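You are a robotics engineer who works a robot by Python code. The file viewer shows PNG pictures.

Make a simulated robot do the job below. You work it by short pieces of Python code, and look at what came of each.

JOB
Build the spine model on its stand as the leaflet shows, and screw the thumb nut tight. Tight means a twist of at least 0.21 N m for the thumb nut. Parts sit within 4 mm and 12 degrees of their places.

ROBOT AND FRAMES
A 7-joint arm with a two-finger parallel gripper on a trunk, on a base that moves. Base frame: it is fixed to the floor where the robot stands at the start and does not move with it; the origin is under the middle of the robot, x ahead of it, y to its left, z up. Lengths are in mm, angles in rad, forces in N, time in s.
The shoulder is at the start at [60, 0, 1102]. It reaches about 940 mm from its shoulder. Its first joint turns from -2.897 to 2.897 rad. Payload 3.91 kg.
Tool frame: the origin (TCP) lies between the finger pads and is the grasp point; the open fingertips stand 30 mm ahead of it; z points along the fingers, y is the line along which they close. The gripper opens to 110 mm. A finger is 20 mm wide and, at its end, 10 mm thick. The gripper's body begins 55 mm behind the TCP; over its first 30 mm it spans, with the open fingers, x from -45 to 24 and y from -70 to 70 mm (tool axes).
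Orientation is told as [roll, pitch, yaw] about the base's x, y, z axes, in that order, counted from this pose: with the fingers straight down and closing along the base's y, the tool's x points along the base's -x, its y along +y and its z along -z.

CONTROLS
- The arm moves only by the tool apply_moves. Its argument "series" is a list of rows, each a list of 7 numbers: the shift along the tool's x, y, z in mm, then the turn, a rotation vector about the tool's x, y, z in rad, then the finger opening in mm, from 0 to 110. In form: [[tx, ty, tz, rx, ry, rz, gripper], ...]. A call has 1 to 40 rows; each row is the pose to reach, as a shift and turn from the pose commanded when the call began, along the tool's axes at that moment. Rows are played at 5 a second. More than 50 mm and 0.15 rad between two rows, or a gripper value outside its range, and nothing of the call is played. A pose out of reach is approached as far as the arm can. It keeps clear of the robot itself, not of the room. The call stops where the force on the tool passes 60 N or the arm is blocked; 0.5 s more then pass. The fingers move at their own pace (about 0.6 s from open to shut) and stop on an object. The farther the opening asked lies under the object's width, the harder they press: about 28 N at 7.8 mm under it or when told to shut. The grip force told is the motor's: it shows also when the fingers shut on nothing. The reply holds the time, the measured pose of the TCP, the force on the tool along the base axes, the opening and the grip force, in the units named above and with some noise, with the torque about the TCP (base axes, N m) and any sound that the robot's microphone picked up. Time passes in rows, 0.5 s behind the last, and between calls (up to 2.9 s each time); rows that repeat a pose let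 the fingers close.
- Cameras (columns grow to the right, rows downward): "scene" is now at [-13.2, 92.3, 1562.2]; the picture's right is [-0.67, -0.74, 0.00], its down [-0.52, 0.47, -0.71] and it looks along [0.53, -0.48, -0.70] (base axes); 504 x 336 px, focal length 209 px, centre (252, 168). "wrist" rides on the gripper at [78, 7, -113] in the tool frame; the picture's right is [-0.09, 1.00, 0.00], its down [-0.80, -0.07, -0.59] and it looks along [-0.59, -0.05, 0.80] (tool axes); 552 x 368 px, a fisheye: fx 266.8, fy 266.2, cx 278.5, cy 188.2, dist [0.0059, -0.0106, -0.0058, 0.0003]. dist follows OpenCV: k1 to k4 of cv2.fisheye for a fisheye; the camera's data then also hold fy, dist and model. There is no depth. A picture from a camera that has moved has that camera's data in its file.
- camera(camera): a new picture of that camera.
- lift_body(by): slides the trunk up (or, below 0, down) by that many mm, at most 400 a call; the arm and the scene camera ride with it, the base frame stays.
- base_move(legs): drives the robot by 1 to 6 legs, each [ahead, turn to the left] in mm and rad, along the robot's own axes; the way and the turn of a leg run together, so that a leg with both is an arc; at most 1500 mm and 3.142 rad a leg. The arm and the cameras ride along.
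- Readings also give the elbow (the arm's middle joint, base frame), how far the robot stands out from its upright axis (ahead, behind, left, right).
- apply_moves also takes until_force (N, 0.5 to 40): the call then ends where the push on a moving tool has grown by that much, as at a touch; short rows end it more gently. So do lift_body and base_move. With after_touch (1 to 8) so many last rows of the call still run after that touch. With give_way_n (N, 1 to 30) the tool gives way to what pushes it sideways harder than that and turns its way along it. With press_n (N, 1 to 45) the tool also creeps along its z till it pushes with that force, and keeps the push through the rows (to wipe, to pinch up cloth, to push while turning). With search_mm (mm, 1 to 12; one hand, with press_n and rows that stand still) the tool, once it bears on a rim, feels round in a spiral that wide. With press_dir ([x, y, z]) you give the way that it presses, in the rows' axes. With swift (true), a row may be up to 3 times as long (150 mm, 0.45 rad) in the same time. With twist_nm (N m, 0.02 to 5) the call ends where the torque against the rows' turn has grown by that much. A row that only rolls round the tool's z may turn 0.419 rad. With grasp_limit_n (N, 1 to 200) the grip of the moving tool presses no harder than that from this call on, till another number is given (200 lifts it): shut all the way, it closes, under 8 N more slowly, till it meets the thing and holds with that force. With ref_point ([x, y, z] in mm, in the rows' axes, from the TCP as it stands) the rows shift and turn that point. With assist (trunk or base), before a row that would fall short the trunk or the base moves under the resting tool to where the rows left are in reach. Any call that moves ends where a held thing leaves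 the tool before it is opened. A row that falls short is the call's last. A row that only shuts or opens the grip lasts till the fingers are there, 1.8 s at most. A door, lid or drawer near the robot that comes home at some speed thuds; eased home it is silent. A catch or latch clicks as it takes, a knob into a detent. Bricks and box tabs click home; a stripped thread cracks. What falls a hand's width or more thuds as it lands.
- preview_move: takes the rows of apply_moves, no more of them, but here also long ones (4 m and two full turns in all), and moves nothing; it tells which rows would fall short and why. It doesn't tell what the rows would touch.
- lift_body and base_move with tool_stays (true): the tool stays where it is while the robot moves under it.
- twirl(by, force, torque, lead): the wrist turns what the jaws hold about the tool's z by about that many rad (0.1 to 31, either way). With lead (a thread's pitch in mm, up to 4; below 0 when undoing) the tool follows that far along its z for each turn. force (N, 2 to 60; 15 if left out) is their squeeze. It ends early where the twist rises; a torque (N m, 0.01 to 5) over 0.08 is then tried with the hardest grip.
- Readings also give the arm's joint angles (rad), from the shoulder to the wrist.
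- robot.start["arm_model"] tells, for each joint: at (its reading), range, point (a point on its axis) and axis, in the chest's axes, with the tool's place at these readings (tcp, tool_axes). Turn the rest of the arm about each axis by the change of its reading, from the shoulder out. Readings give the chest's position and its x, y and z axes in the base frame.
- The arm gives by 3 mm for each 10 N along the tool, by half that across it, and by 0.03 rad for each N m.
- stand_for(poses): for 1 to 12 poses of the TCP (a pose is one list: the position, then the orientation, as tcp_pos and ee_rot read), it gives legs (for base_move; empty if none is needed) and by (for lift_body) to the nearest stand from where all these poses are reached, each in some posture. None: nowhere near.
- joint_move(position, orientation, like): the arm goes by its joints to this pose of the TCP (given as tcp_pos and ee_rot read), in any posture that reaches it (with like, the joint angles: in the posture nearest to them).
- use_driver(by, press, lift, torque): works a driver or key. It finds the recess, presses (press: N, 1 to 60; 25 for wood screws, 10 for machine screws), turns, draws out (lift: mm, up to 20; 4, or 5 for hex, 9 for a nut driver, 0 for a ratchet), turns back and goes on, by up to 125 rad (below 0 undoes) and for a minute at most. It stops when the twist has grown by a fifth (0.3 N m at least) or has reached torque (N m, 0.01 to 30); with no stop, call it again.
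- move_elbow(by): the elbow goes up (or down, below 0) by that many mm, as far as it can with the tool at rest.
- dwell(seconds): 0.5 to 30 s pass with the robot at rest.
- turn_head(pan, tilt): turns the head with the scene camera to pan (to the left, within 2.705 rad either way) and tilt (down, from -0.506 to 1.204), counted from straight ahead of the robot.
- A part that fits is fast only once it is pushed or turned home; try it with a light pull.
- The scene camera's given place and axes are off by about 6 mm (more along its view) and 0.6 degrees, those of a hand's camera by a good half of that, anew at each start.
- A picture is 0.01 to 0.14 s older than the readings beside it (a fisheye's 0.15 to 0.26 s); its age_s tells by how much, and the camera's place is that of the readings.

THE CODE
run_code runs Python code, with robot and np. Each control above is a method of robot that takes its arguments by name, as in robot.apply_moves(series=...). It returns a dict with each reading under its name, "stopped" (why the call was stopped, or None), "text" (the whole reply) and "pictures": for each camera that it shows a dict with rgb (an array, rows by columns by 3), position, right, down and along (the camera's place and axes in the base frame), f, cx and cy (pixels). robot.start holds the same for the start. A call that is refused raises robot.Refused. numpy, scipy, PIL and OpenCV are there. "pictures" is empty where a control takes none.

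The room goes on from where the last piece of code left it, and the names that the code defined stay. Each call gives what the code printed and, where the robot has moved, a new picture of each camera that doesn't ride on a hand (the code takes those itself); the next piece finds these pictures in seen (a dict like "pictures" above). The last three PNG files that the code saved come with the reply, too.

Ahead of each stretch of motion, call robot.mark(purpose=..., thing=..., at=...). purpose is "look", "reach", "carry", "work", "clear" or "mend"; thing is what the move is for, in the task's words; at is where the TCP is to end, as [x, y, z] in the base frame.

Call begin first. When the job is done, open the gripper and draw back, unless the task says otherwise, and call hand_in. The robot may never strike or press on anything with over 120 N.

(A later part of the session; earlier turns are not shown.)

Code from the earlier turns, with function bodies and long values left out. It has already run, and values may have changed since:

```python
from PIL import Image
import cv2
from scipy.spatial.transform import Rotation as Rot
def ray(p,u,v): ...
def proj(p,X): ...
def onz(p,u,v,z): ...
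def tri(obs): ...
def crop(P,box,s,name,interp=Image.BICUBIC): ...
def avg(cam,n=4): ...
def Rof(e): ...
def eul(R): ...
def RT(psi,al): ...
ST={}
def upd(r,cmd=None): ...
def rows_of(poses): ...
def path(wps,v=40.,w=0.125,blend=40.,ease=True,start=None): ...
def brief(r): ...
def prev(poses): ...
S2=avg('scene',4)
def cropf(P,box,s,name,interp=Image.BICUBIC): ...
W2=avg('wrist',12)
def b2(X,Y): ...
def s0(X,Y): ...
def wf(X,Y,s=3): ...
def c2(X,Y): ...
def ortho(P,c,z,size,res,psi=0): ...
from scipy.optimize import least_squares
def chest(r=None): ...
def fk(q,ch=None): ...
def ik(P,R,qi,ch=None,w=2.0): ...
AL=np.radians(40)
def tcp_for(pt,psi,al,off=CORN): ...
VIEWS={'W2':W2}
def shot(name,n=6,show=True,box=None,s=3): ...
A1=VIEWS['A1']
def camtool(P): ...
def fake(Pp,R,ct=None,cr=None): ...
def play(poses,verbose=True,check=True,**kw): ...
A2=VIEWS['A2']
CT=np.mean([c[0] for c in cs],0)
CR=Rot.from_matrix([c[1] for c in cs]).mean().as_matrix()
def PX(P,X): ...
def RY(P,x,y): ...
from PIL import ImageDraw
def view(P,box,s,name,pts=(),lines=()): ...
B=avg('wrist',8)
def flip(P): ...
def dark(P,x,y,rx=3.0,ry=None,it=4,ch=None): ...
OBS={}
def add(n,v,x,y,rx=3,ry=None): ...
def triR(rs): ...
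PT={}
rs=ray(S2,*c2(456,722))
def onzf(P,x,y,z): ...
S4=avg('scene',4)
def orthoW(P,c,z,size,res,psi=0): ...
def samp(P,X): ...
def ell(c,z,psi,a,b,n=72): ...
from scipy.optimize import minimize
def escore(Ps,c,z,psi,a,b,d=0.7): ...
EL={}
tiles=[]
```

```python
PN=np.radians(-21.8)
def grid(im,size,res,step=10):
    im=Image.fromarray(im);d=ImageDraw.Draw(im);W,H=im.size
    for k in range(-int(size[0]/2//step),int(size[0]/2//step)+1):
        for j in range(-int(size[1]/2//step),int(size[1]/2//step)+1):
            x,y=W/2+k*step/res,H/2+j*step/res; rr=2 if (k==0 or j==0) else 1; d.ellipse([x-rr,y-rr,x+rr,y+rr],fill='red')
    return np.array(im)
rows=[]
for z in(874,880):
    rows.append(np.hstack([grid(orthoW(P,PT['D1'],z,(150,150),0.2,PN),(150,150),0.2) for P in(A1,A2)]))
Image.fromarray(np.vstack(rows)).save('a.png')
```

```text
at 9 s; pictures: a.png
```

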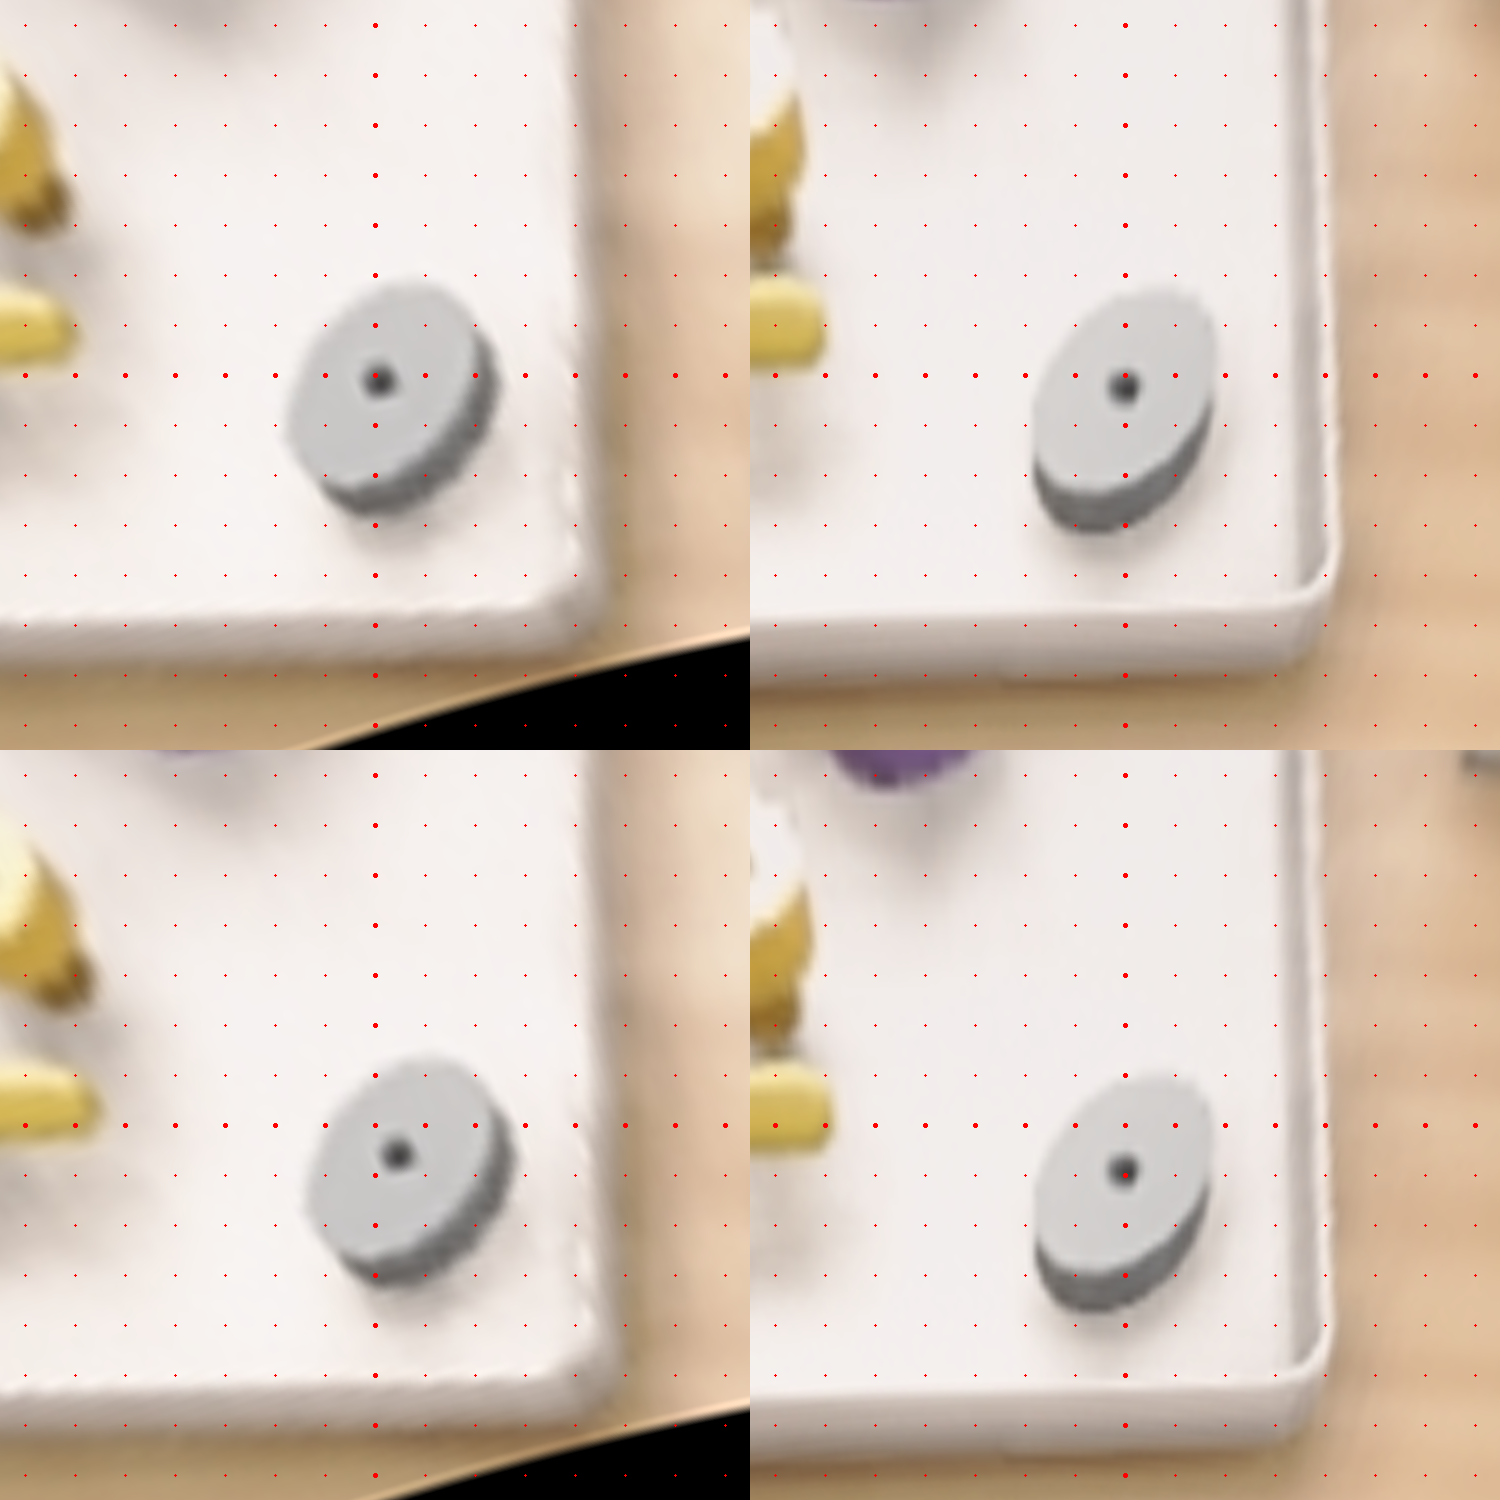

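```python
CORN=np.array([11.5,0,30.8])
psi1=np.radians(29.6)
def hv(psi): return np.array([np.cos(psi),np.sin(psi),0])
def lv(psi): return np.array([-np.sin(psi),np.cos(psi),0])
UP=np.array([0,0,1.])
Pg,Rg=tcp_for([468.3,-365.3,866],psi1,AL,CORN)
robot.mark(purpose='reach',thing='first disc',at=Pg.round().tolist())
r=play(path([(Pg+UP*26-hv(psi1)*8,Rg,55)],v=35))
P=shot('B1',8)
print(P['position']-(P['cp']+P['cR']@CT))
```

```text
t 11.0 tcp [452.1, -374.5, 921.6] rot [0.002, -0.697, 0.512] F [-0.1, 0.3, -0.7] M [0.0, -0.01, 0.0] gap 55.5 gf 0.0 
 q [0.981, 0.688, 0.311, 2.032, 0.859, 0.689, -2.37] elb [204.7, -298.3, 1372.2] stopped None
[ 0.19  -0.525 -0.856]
at 11 s; pictures: scene, w_B1.png
```

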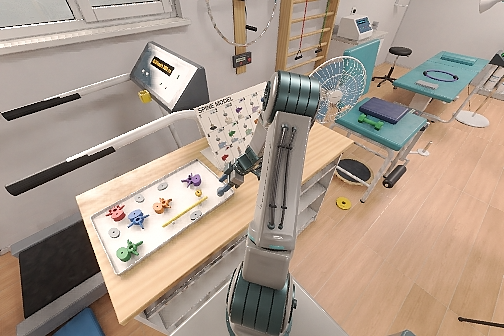

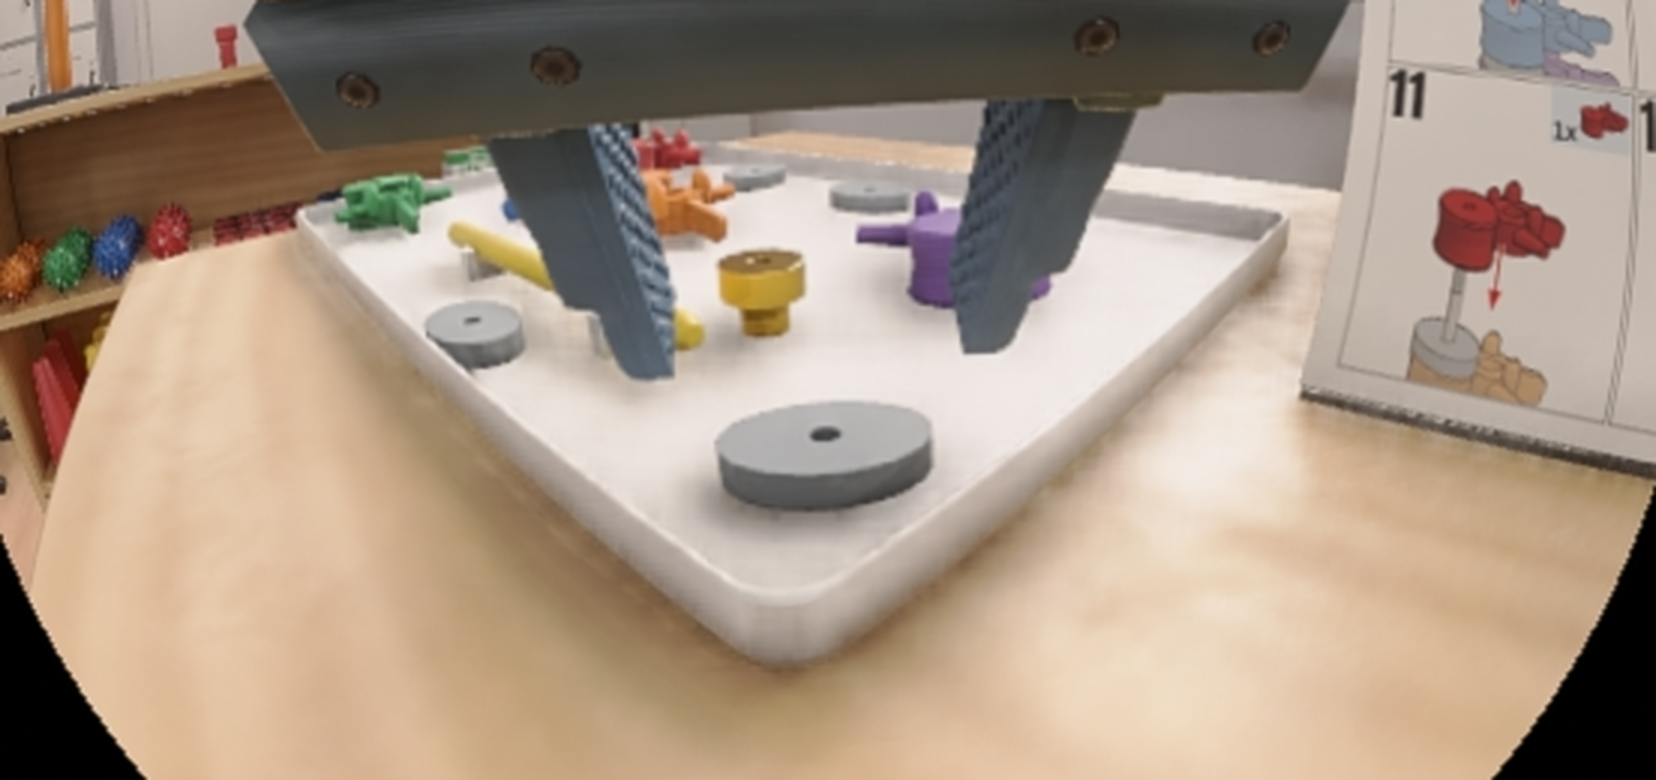

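```python
B1=VIEWS['B1']
add('D1','B1',825/3,108+434/3,8,4.5);add('D2','B1',472/3,108+321/3,5,2.2);add('nut','B1',762/3,108+259/3,0);add('D3','B1',869/3,108+190/3,2.6,1.2)
for n in('sachole','rodbase'): OBS.pop(n)
add('lfL','A1',703/3,108+598/3,0);add('lfL','A2',1052/3,108+481/3,0)
def raw(P): return P.setdefault('raw',{k:np.array(P[k]) for k in('position','right','down','along')})
MC=np.zeros(6)
def corr(P,m):
    r=raw(P);Rc=np.array([r['right'],r['down'],r['along']]).T;Rc=Rot.from_matrix(Rc).as_matrix()
    R2=Rc@Rot.from_rotvec(m[3:]).as_matrix();Q=dict(P);Q.update(position=r['position']+Rc@m[:3],right=R2[:,0],down=R2[:,1],along=R2[:,2]);return Q
def BA(names=None,sig=0.3,pv=(0.15,0.0004),verbose=True):
    names=names or [n for n in OBS if len(OBS[n])>1]
    vs=sorted({v for n in names for v in OBS[n]})
    X0=[triR([RY(VIEWS[v],*q) for v,q in OBS[n].items()])[0] for n in names]
    def f(x):
        m=x[:6];dv=x[6:6+6*len(vs)].reshape(-1,6);X=x[6+6*len(vs):].reshape(-1,3)
        Ps={v:corr(VIEWS[v],m+dv[i]) for i,v in enumerate(vs)};e=[]
        for n,Xi in zip(names,X):
            for v,q in OBS[n].items(): e+=list((PX(Ps[v],Xi)-q)/sig)
        return np.r_[e,m[:3]/2.5,m[3:]/0.005,(dv[:,:3]/pv[0]).ravel(),(dv[:,3:]/pv[1]).ravel()]
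    s=least_squares(f,np.r_[MC,np.zeros(6*len(vs)),np.ravel(X0)],loss='soft_l1',x_scale='jac')
    C=np.linalg.inv(s.jac.T@s.jac);m=s.x[:6];X=s.x[6+6*len(vs):].reshape(-1,3)
    if verbose:
        print('mount',m[:3],np.degrees(m[3:]),'sd',np.sqrt(np.diag(C))[:3],np.degrees(np.sqrt(np.diag(C))[3:6]))
        for n,Xi in zip(names,X): print(n,Xi,{v:(PX(corr(VIEWS[v],m),Xi)-q).round(1).tolist() for v,q in OBS[n].items()})
    return m,dict(zip(names,X))
m,X=BA()
view(B1,(135,160,345,290),8,'a.png',[OBS[n]['B1'] for n in OBS if 'B1' in OBS[n]])
```

```text
mount [-0.462 -0.149  0.743] [ 0.006 -0.134 -0.093] sd [1.241 2.427 1.333] [0.121 0.135 0.073]
D1 [ 468.747 -366.924  871.114] {'A1': [-0.1, 0.2], 'A2': [0.0, -0.1], 'B1': [0.0, -0.0]}
D2 [ 491.878 -226.865  870.399] {'A1': [-0.0, 0.1], 'A2': [0.0, 0.1], 'B1': [0.0, -0.1]}
D3 [ 707.751 -280.562  870.121] {'A1': [0.1, 0.0], 'A2': [-0.1, 0.4], 'W2': [0.1, -0.0], 'B1': [-0.0, -0.3]}
D4 [ 746.23  -189.641  871.825] {'A1': [0.0, 0.0], 'A2': [-0.0, 0.0]}
D5 [713.659 -34.89  868.485] {'A1': [-0.1, -0.1], 'A2': [0.1, 0.1]}
purple [ 591.626 -369.16   887.804] {'A1': [-0.0, 0.0], 'A2': [0.0, 0.1], 'W2': [-0.0, -0.1]}
blue [ 688.883 -120.214  887.618] {'A1': [-0.0, -0.0], 'A2': [0.0, 0.1]}
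orange [ 638.363 -183.565  887.232] {'A1': [-0.0, 0.0], 'A2': [0.0, 0.0]}
green [605.183   1.045 889.505] {'A1': [-0.0, -0.0], 'A2': [0.0, 0.0]}
red [748.841 -90.431 887.088] {'A1': [0.0, 0.0], 'A2': [-0.0, 0.0]}
nut [ 539.677 -312.706  885.026] {'A1': [-0.1, -0.1], 'A2': [0.1, -0.1], 'B1': [-0.1, 0.1]}
lfL [ 534.327 -474.132  861.042] {'A1': [-0.0, -0.1], 'A2': [0.0, 0.1]}
at 11 s; pictures: a.png
```

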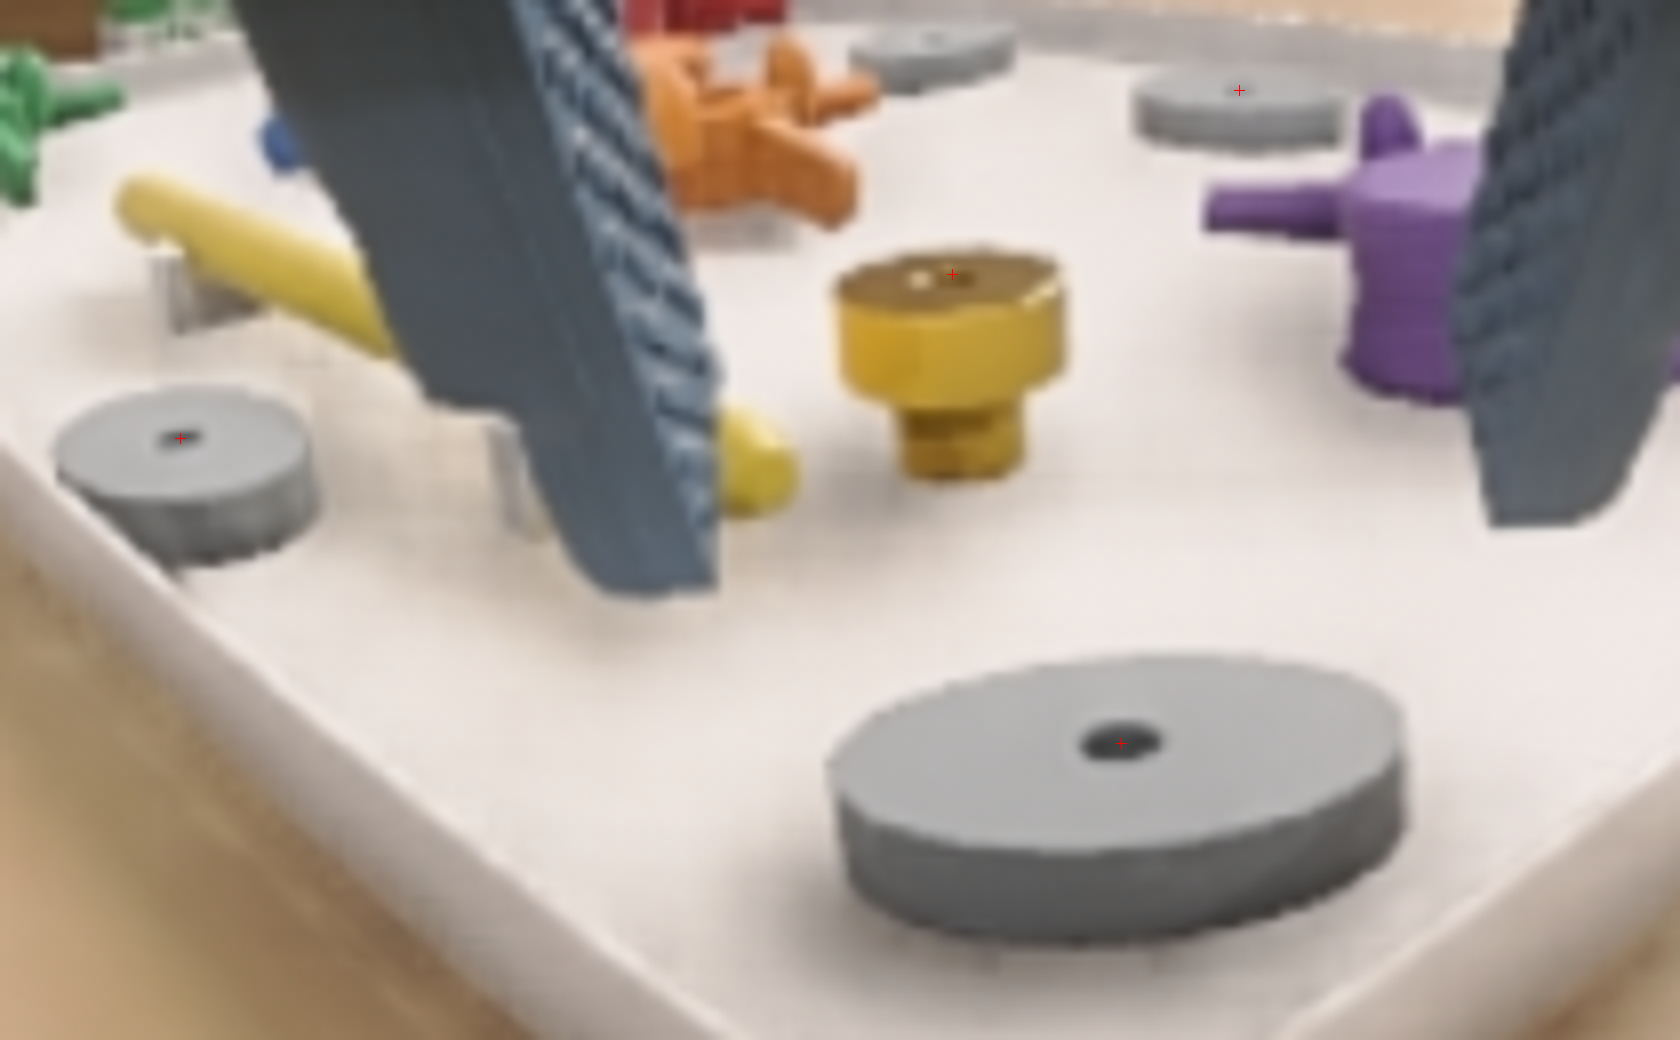

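```python
def setmount(m):
    global MC
    MC=m
    for P in VIEWS.values(): P.update({k:v for k,v in corr(P,m).items() if k in('position','right','down','along')})
setmount(m); PT.update(X)
def Rcam(P): return np.array([P['right'],P['down'],P['along']]).T
ol,dl=RY(B1,224.5,233.7);_,dr=RY(B1,321.3,225.9)
yax=(Rcam(B1)@CR.T)[:,1]
pl=dl/np.linalg.norm(dl-(dl@yax)*yax)*157;pr=dr/np.linalg.norm(dr-(dr@yax)*yax)*157
FC=Rcam(B1).T@((pl+pr)/2); print('finger corner in cam',FC,'sep',np.linalg.norm(pl-pr),'in tool',CT+CR@FC)
def corner(P): return P['position']+Rcam(P)@FC
print('corner now',corner(B1),'D1',PT['D1'])
def fitell(P,c,z,psi,a,b,d=0.4,free_ab=True):
    def sc(x): return -escore([P],c[:2]+x[3:5],z,x[0]/20,x[1] if free_ab else a,x[2] if free_ab else b,d)
    c0=np.array([psi*20,a,b,0,0.])
    o=minimize(sc,c0,method='Nelder-Mead',options=dict(initial_simplex=np.vstack([c0,c0+np.eye(5)*.5]),xatol=.01,fatol=1e-4))
    return o.x[0]/20,o.x[1],o.x[2],c[:2]+o.x[3:5]
e=fitell(B1,PT['D1'],PT['D1'][2],psi1,23.2,15.5);print(np.degrees(e[0]),e[1:])
L=[PX(B1,np.vstack([X_,X_[:1]])) for X_ in (ell(e[3],PT['D1'][2],*e[:3])[0],ell(e[3],PT['D1'][2]-8,*e[:3])[0])]
view(B1,(225,230,325,290),14,'a.png',lines=L)
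```

```text
finger corner in cam [ -0.17  -29.925 154.247] sep 57.49812322890947 in tool [12.05  0.54 29.96]
corner now [ 461.414 -370.329  890.981] D1 [ 468.747 -366.924  871.114]
30.52486758975451 (np.float64(23.532165602305643), np.float64(15.605080897189456), array([ 468.222, -366.782]))
at 11 s; pictures: a.png
```

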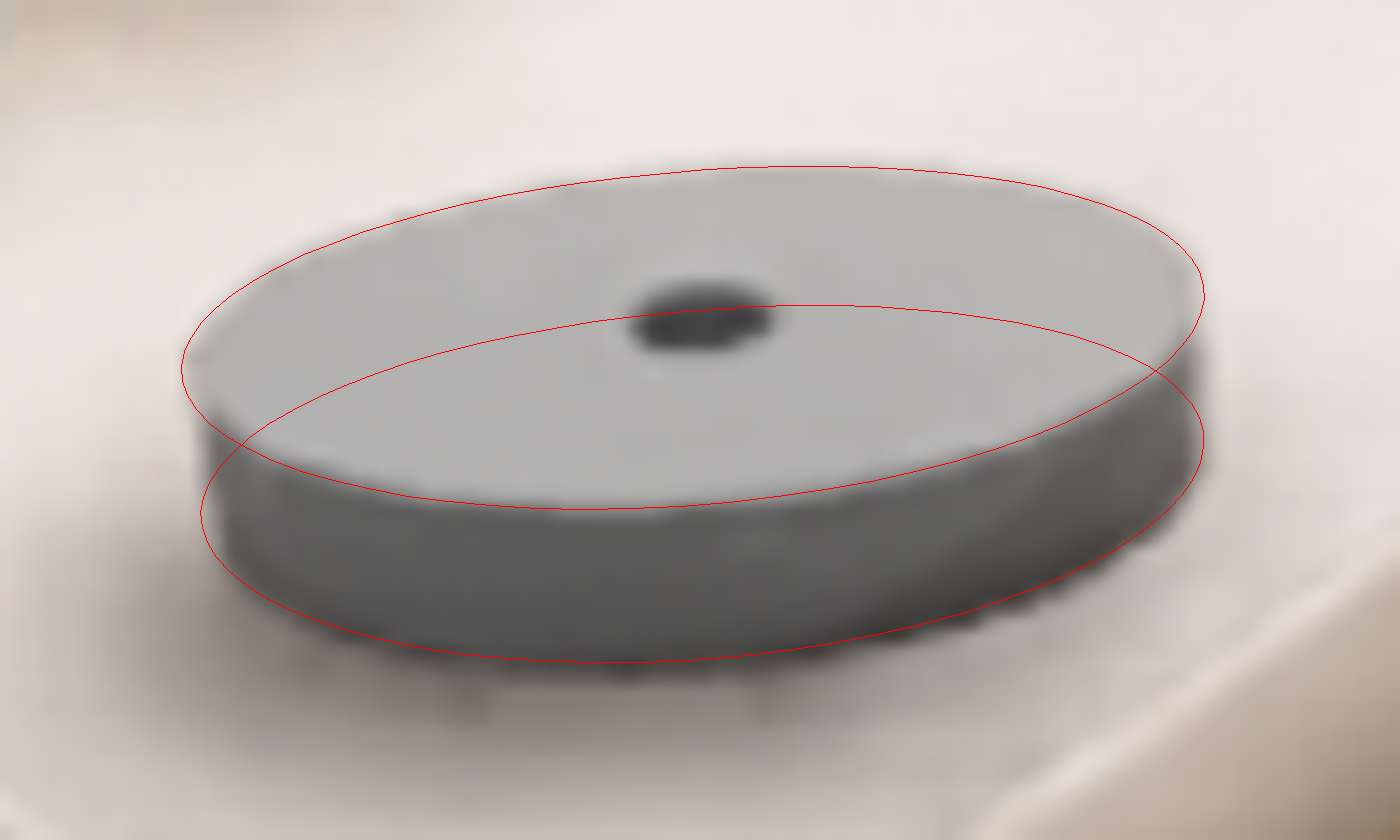

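```python
def tool_now(P):
    """measured tool frame from the camera's pose"""
    R=Rcam(P)@CR.T; return P['position']-R@CT,R
def target(P,pt_cam,goal,Rgoal=None):
    """commanded pose that brings a point fixed in the camera's frame to goal, allowing for the present lag between command and hand"""
    pm,Rm=tool_now(P); off=CT+CR@pt_cam
    Rg_=Rm if Rgoal is None else Rgoal
    pg=np.asarray(goal,float)-Rg_@off
    return pg+(P['cp']-pm), Rg_@Rm.T@P['cR']
Pg,Rg=target(B1,FC,[468.5,-366.85,863.9],RT(np.radians(30),AL))
print(Pg,eul(Rg),ST['cp'])
r=play(path([(Pg+UP*10,Rg,55),(Pg,Rg,55)],v=8,blend=4),until_force=4)
P=shot('B2',4); print(corner(P))
```

```text
[ 458.905 -371.285  895.899] [-0.001 -0.699  0.528] [ 451.79  -374.679  922.986]
t 12.7 tcp [460.6, -372.2, 893.5] rot [0.003, -0.698, 0.519] F [-0.7, -0.4, 0.2] M [-0.05, 0.02, 0.0] gap 55.5 gf 0.1 
 q [0.977, 0.759, 0.326, 2.018, 0.876, 0.637, -2.41] elb [210.2, -317.9, 1352.5] stopped None
[ 467.661 -366.108  863.991]
at 13 s; pictures: scene, w_B2.png
```

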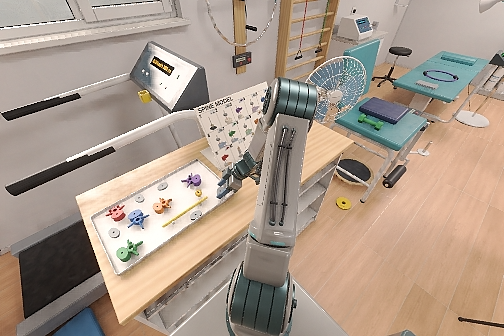

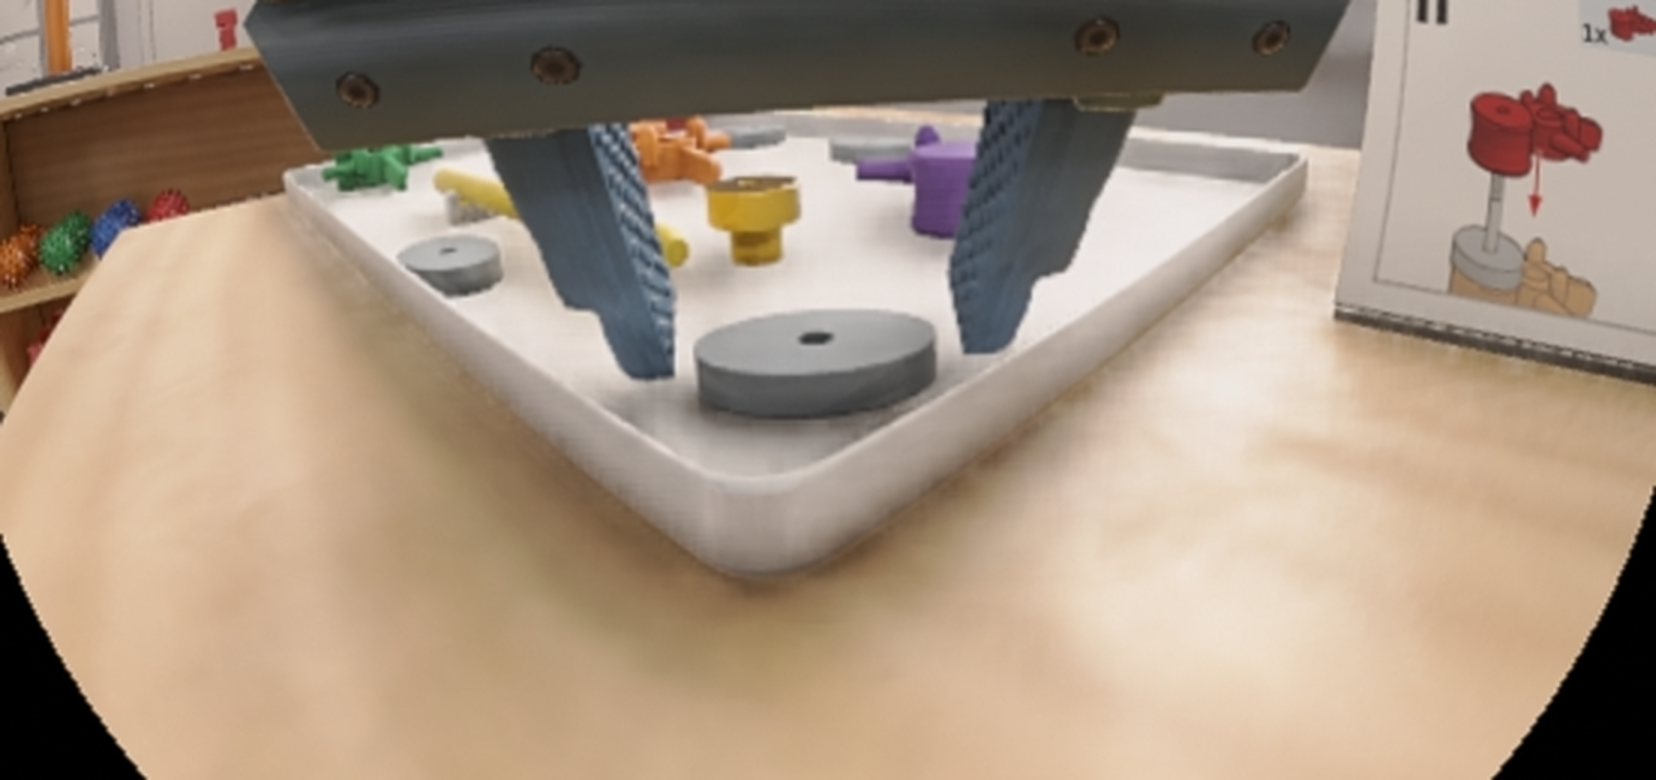

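```python
_shot=shot
def shot(name,n=6,show=True,box=None,s=3):
    P=_shot(name,n,show,box,s); P.update({k:v for k,v in corr(P,MC).items() if k in('position','right','down','along')}); return P
B2=VIEWS['B2']; setmount(MC)
print(corner(B2))
print(add('D1','B2',815/3,108+338/3,8,4),PX(B2,PT['D1']))
print(add('D2','B2',449/3,108+251/3,4.5,1.8),PX(B2,PT['D2']))
robot.mark(purpose='reach',thing='first disc',at=ST['cp'].round().tolist())
r=play([(ST['cp'],ST['cR'],30.)]*2)
B3=shot('B3',6,box=(170,150,380,280),s=7)
print(corner(B3),dark(B3,272,220.7,8,4))
```

```text
[ 468.644 -366.574  863.611]
[271.949 220.847] [273.174 218.562]
[149.41  191.583] [150.443 190.3  ]
t 13.5 tcp [460.5, -372.3, 893.5] rot [0.004, -0.698, 0.524] F [-0.6, -0.2, -0.1] M [0.0, 0.03, -0.04] gap 45.2 gf 28.1 
 q [0.976, 0.761, 0.326, 2.014, 0.871, 0.641, -2.41] elb [213.0, -315.7, 1349.4] stopped None
[ 469.442 -367.513  862.876] [272.871 218.162]
at 14 s; pictures: scene, w_B3.png
```

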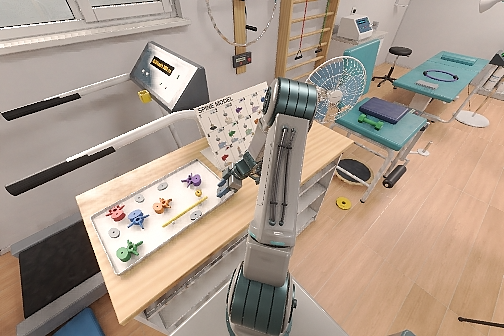

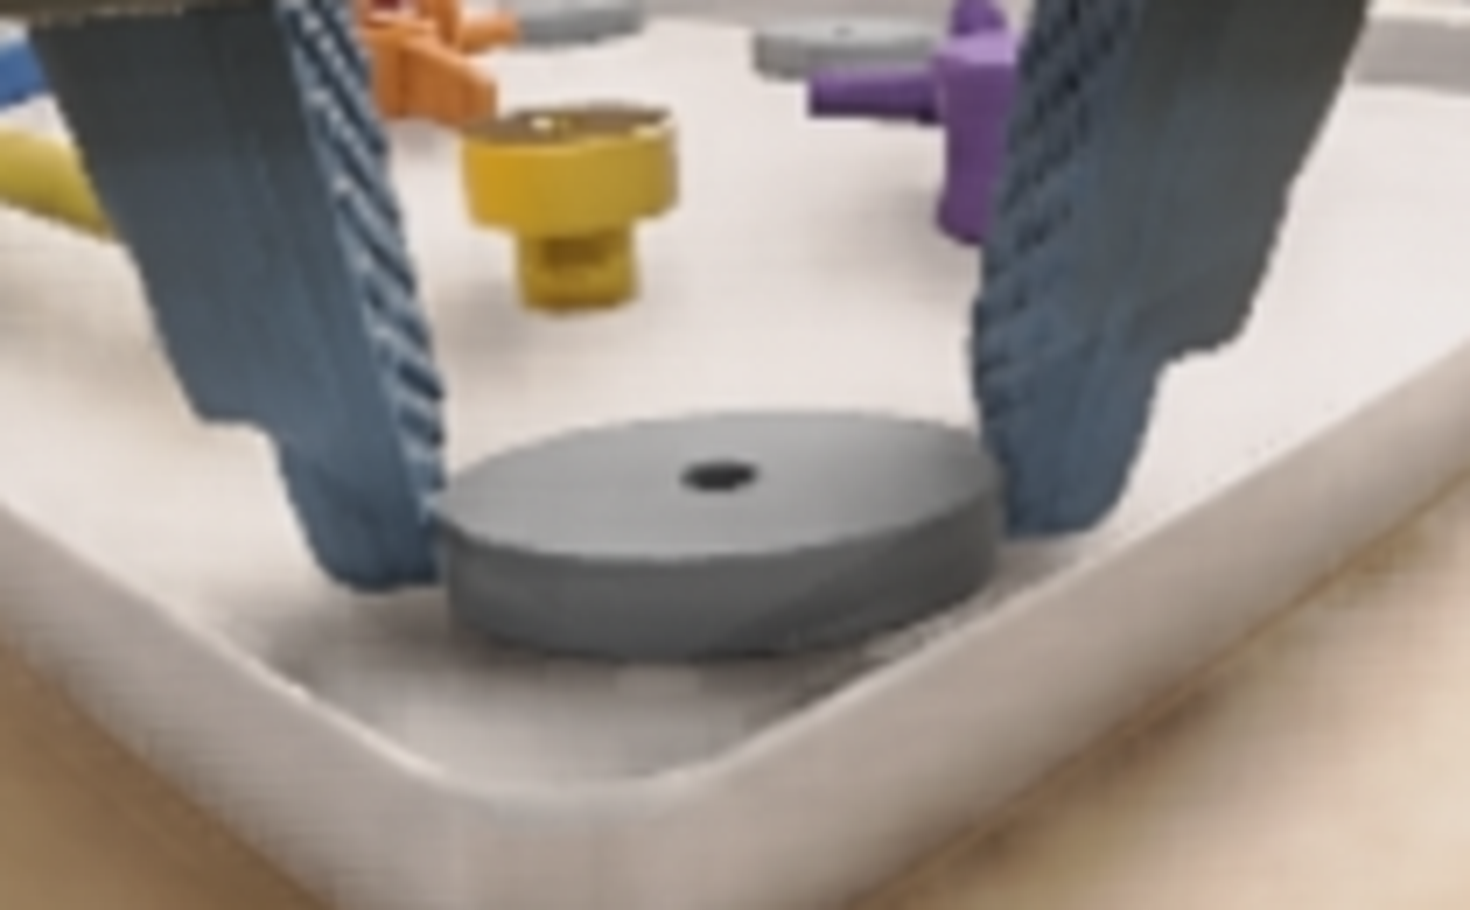

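```python
def path(wps,v=40.,w=0.125,blend=40.,soft=True,start=None):
    pts=[start or (ST['cp'],ST['cR'],ST['g'])]+[(np.asarray(a,float),b,c) for a,b,c in wps]
    Ps=[];Qs=[];Gs=[]
    for (a,Ra,ga),(b,Rb,gb) in zip(pts[:-1],pts[1:]):
        rv=Rot.from_matrix(Rb@Ra.T).as_rotvec()
        n=max(2,int(np.ceil(200*max(np.linalg.norm(b-a)/v,np.linalg.norm(rv)/w))))
        s=np.arange(n)/n
        Ps+=list(a+np.outer(s,b-a));Qs+=list((Rot.from_rotvec(np.outer(s,rv))*Rot.from_matrix(Ra)).as_quat());Gs+=list(ga+(gb-ga)*s)
    Ps.append(pts[-1][0]);Qs.append(Rot.from_matrix(pts[-1][1]).as_quat());Gs.append(pts[-1][2])
    Ps=np.array(Ps);Qs=np.array(Qs);Gs=np.array(Gs)
    for i in range(1,len(Qs)):
        if Qs[i]@Qs[i-1]<0: Qs[i]*=-1
    N=len(Ps); h=int(blend/v*200); L=(N-1)/200
    tail=[0.7,0.35,0.1,0.01,0.] if soft else [0.7,0.3]
    n=max(0,int(np.ceil(L-0.5-sum(tail))))
    sp=np.array([0.5]+[1.]*n+tail); s=np.cumsum(sp)/sp.sum()
    out=[]
    for x in s:
        i=int(round(x*(N-1)));k=min(h,i,N-1-i)
        out.append((Ps[i-k:i+k+1].mean(0),Rot.from_quat(Qs[i-k:i+k+1].mean(0)).as_matrix(),float(Gs[i])))
    return out
HOLE1=dark(B3,272,220.7,8,4)
robot.mark(purpose='carry',thing='first disc',at=[300,-590,975])
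r=play(path([(ST['cp']+UP*40,ST['cR'],30),([425,-400,1030],RT(np.radians(20),AL),30)],v=38,blend=25))
C1=shot('C1',8)
print(dark(C1,*HOLE1,8,4),HOLE1)
```

```text
t 15.4 tcp [426.2, -399.0, 1026.3] rot [-0.004, -0.698, 0.351] F [0.3, -0.2, 0.5] M [-0.01, 0.01, 0.01] gap 45.2 gf 28.0 
 q [1.031, 0.435, 0.272, 2.042, 0.84, 0.833, -2.149] elb [179.1, -225.3, 1430.1] stopped None
[272.871 218.142] [272.871 218.162]
at 15 s; pictures: scene, w_C1.png
```

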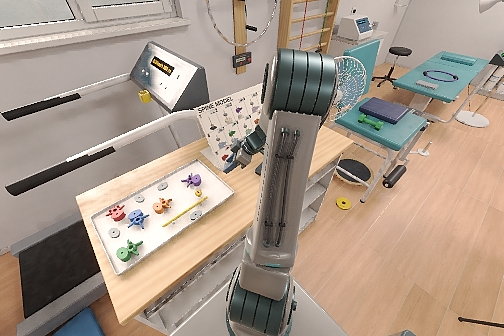

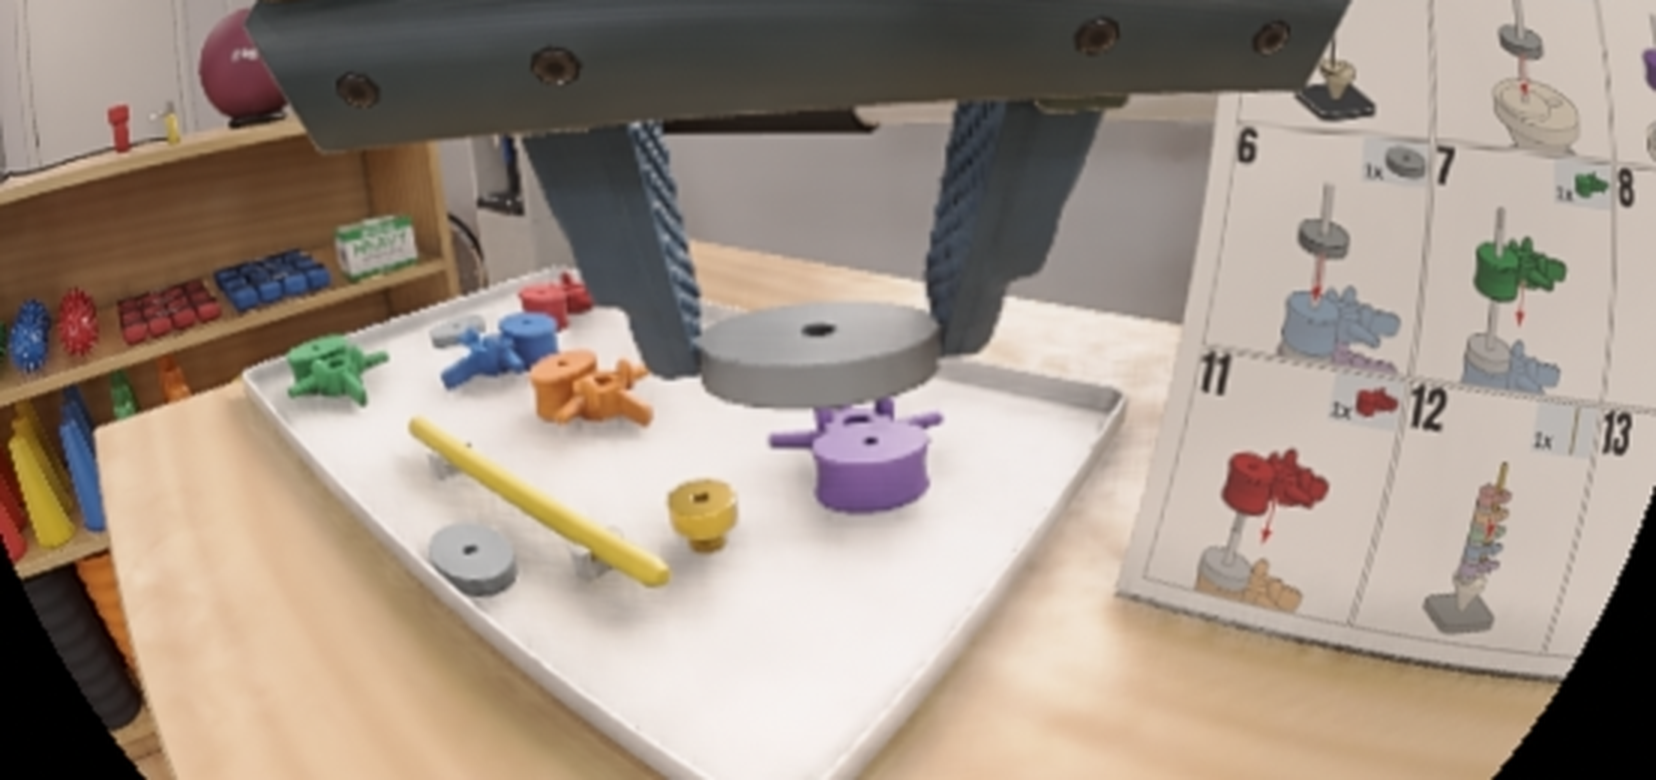

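```python
r=play(path([([262,-485,1168],RT(np.radians(-10),AL),30)],v=40))
C2=shot('C2',10)
view(C2,(300,150,460,368),7,'a.png')
```

```text
t 17.7 tcp [262.2, -486.4, 1166.7] rot [-0.004, -0.698, -0.172] F [0.0, 0.5, 0.6] M [-0.02, 0.01, -0.01] gap 45.2 gf 27.6 
 q [1.248, 0.176, 0.051, 1.929, 0.801, 1.063, -1.82] elb [133.3, -140.9, 1469.1] stopped None
at 18 s; pictures: scene, w_C2.png, a.png
```

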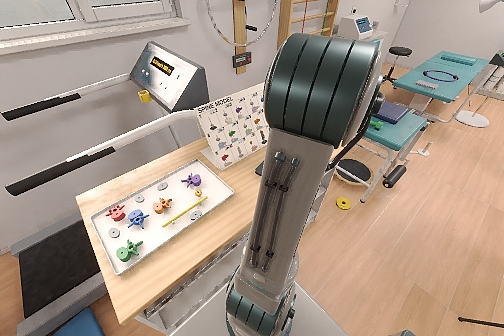

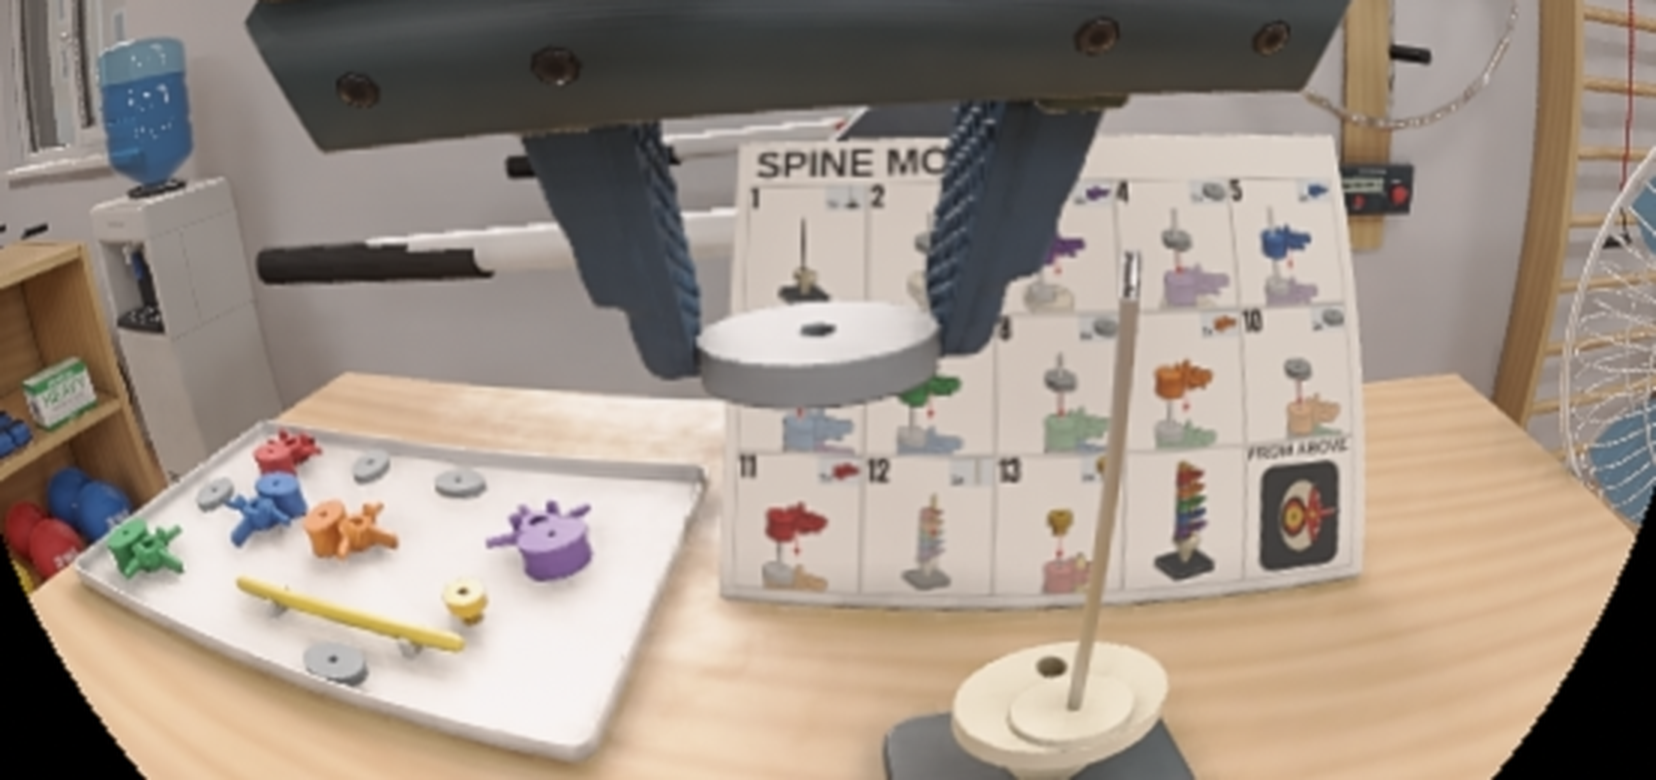

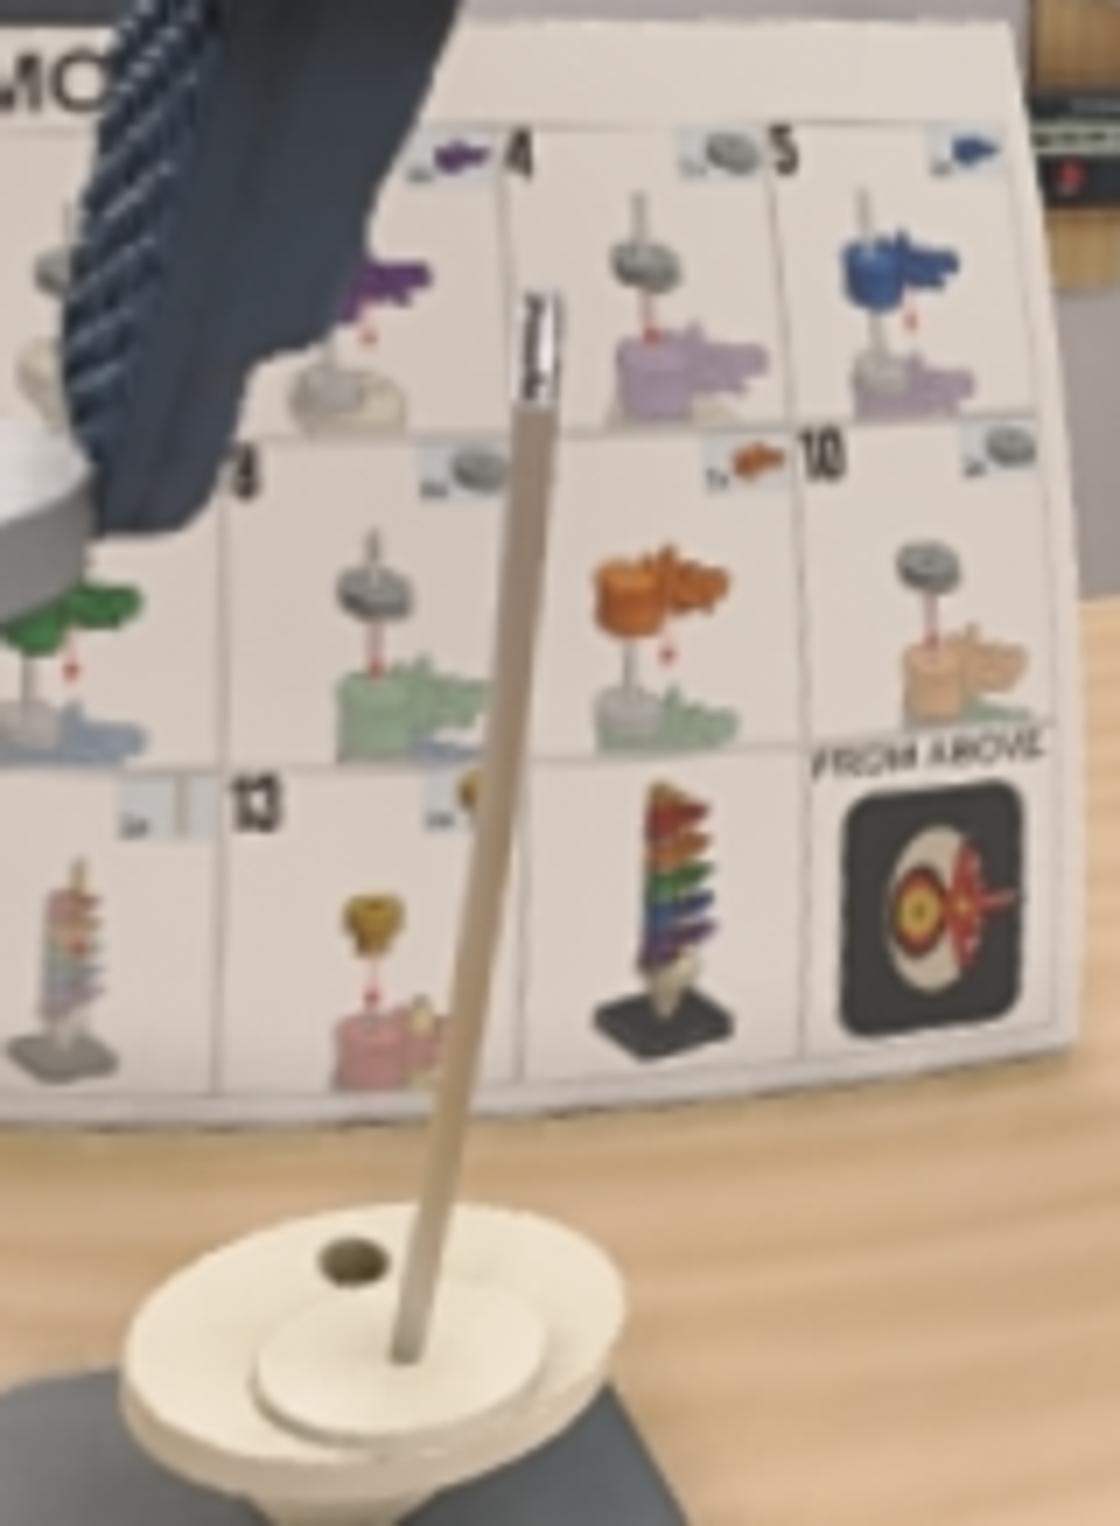

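```python
STALE={'W2','A1','A2','B1','B2'}
def BA(names=None,sig=0.25,pv=(0.12,0.0004),verbose=True,planes=True):
    names=names or [n for n in OBS if len(OBS[n])>1]
    vs=sorted({v for n in names for v in OBS[n]})
    X0=[triR([RY(VIEWS[v],*q) for v,q in OBS[n].items()])[0] for n in names]
    wv=np.array([[2.]*3+[.008]*3 if v in STALE else [pv[0]]*3+[pv[1]]*3 for v in vs])
    di=[i for i,n in enumerate(names) if n[0]=='D' and len(n)==2]
    idx={v:[i for i,n in enumerate(names) if v in OBS[n]] for v in vs}; ob={v:np.array([OBS[names[i]][v] for i in idx[v]]) for v in vs}
    def f(x):
        m=x[:6];dv=x[6:6+6*len(vs)].reshape(-1,6);X=x[6+6*len(vs):].reshape(-1,3);e=[]
        for i,v in enumerate(vs): e.append(((PX(corr(VIEWS[v],m+dv[i]),X[idx[v]])-ob[v])/sig).ravel())
        if planes and di: e.append((X[di,2]-X[di,2].mean())/0.1)
        return np.r_[np.concatenate(e),m[:3]/2.,m[3:]/0.004,(dv/wv).ravel()]
    s=least_squares(f,np.r_[MC,np.zeros(6*len(vs)),np.ravel(X0)],loss='soft_l1',x_scale='jac')
    C=np.linalg.inv(s.jac.T@s.jac);m=s.x[:6];X=s.x[6+6*len(vs):].reshape(-1,3);dv=s.x[6:6+6*len(vs)].reshape(-1,6)
    if verbose:
        print('mount',m[:3],np.degrees(m[3:]),'sd',np.sqrt(np.diag(C))[:3],np.degrees(np.sqrt(np.diag(C))[3:6]))
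        for i,v in enumerate(vs): print(v,dv[i,:3].round(2),np.degrees(dv[i,3:]).round(2),'max res',np.abs(PX(corr(VIEWS[v],m+dv[i]),X[idx[v]])-ob[v]).max().round(2))
        for n,Xi in zip(names,X): print(n,Xi,len(OBS[n]))
    return m,dict(zip(names,X))
def auto(v,names,k=1.0):
    P=VIEWS[v]
    for n in names:
        q=PX(P,PT[n]); d=PT[n]-P['position']; L=np.linalg.norm(d); rx=max(2.6,k*1.55*3.3*267/L); ry=max(1.4,rx*abs(d[2])/L+0.9)
        o=add(n,v,*q,rx,ry); print(v,n,(o-q).round(1),end='; ')
    print()
auto('C1',['D2','D5','purple','blue','orange','green','red','nut'])
auto('C2',['D2','D3','D4','D5','purple','blue','orange','green','red','nut'])
auto('B3',['D2'])
OBS['D1']['B3']=HOLE1
add('rodbase','C2',300+405/7,150+1354/7,0);add('rodbase','A2',440+621/7,150+728/7,0)
add('sachole','C2',300+354/7,150+1261/7,7,5);add('sachole','A2',440+505/7,150+688/7,5,3.5)
m,X=BA()
view(C1,(80,180,330,320),6,'a.png',[OBS[n]['C1'] for n in OBS if 'C1' in OBS[n]])
```

```text
C1 D2 [0.1 0.8]; C1 D5 [-1.1  0.9]; C1 purple [0.3 0.2]; C1 blue [0.2 0.4]; C1 orange [-0.3  0.5]; C1 green [-2.5 -2.4]; C1 red [0.  1.1]; C1 nut [0.2 1. ]; 
C2 D2 [0. 1.]; C2 D3 [-0.4  0.6]; C2 D4 [-0.   0.6]; C2 D5 [-0.3  1. ]; C2 purple [0.1 0.7]; C2 blue [-0.2  0.9]; C2 orange [-0.3  0.9]; C2 green [-0.3  1. ]; C2 red [-0.2 -0.3]; C2 nut [-0.1  1.1]; 
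B3 D2 [-0.   0.4]; 
mount [0.602 0.285 2.121] [-0.099 -0.104 -0.056] sd [1.422 2.012 1.722] [0.118 0.214 0.12 ]
A1 [-0.29  0.21 -1.41] [ 0.05  0.07 -0.17] max res 0.3
A2 [-1.06 -0.28  0.06] [ 0.15  0.14 -0.02] max res 0.39
B1 [-1.55 -0.65 -0.46] [-0.12  0.24 -0.06] max res 0.39
B2 [-1.69  0.89 -0.69] [-0.08  0.03 -0.09] max res 0.03
B3 [ 0.03 -0.    0.01] [-0.  0.  0.] max res 0.12
C1 [-0.01 -0.01  0.  ] [ 0. -0. -0.] max res 2.23
C2 [0.   0.01 0.01] [-0.  0.  0.] max res 1.06
W2 [-0.03 -0.13 -0.11] [ 0.07  0.15 -0.06] max res 0.03
D1 [ 469.793 -366.191  871.258] 5
D2 [ 491.722 -226.551  871.237] 7
D3 [ 707.218 -279.328  871.254] 5
D4 [ 748.309 -188.007  871.255] 3
D5 [708.08  -36.843 871.252] 4
purple [ 592.287 -368.098  888.367] 5
blue [ 688.943 -119.389  888.01 ] 4
orange [ 636.668 -183.276  888.638] 4
green [592.397  -9.029 897.785] 4
red [749.625 -88.993 886.951] 4
nut [ 539.678 -311.902  885.557] 5
lfL [ 536.206 -473.409  860.693] 2
rodbase [ 317.733 -591.793  945.534] 2
sachole [ 345.748 -596.765  940.776] 2
at 18 s; pictures: a.png
```

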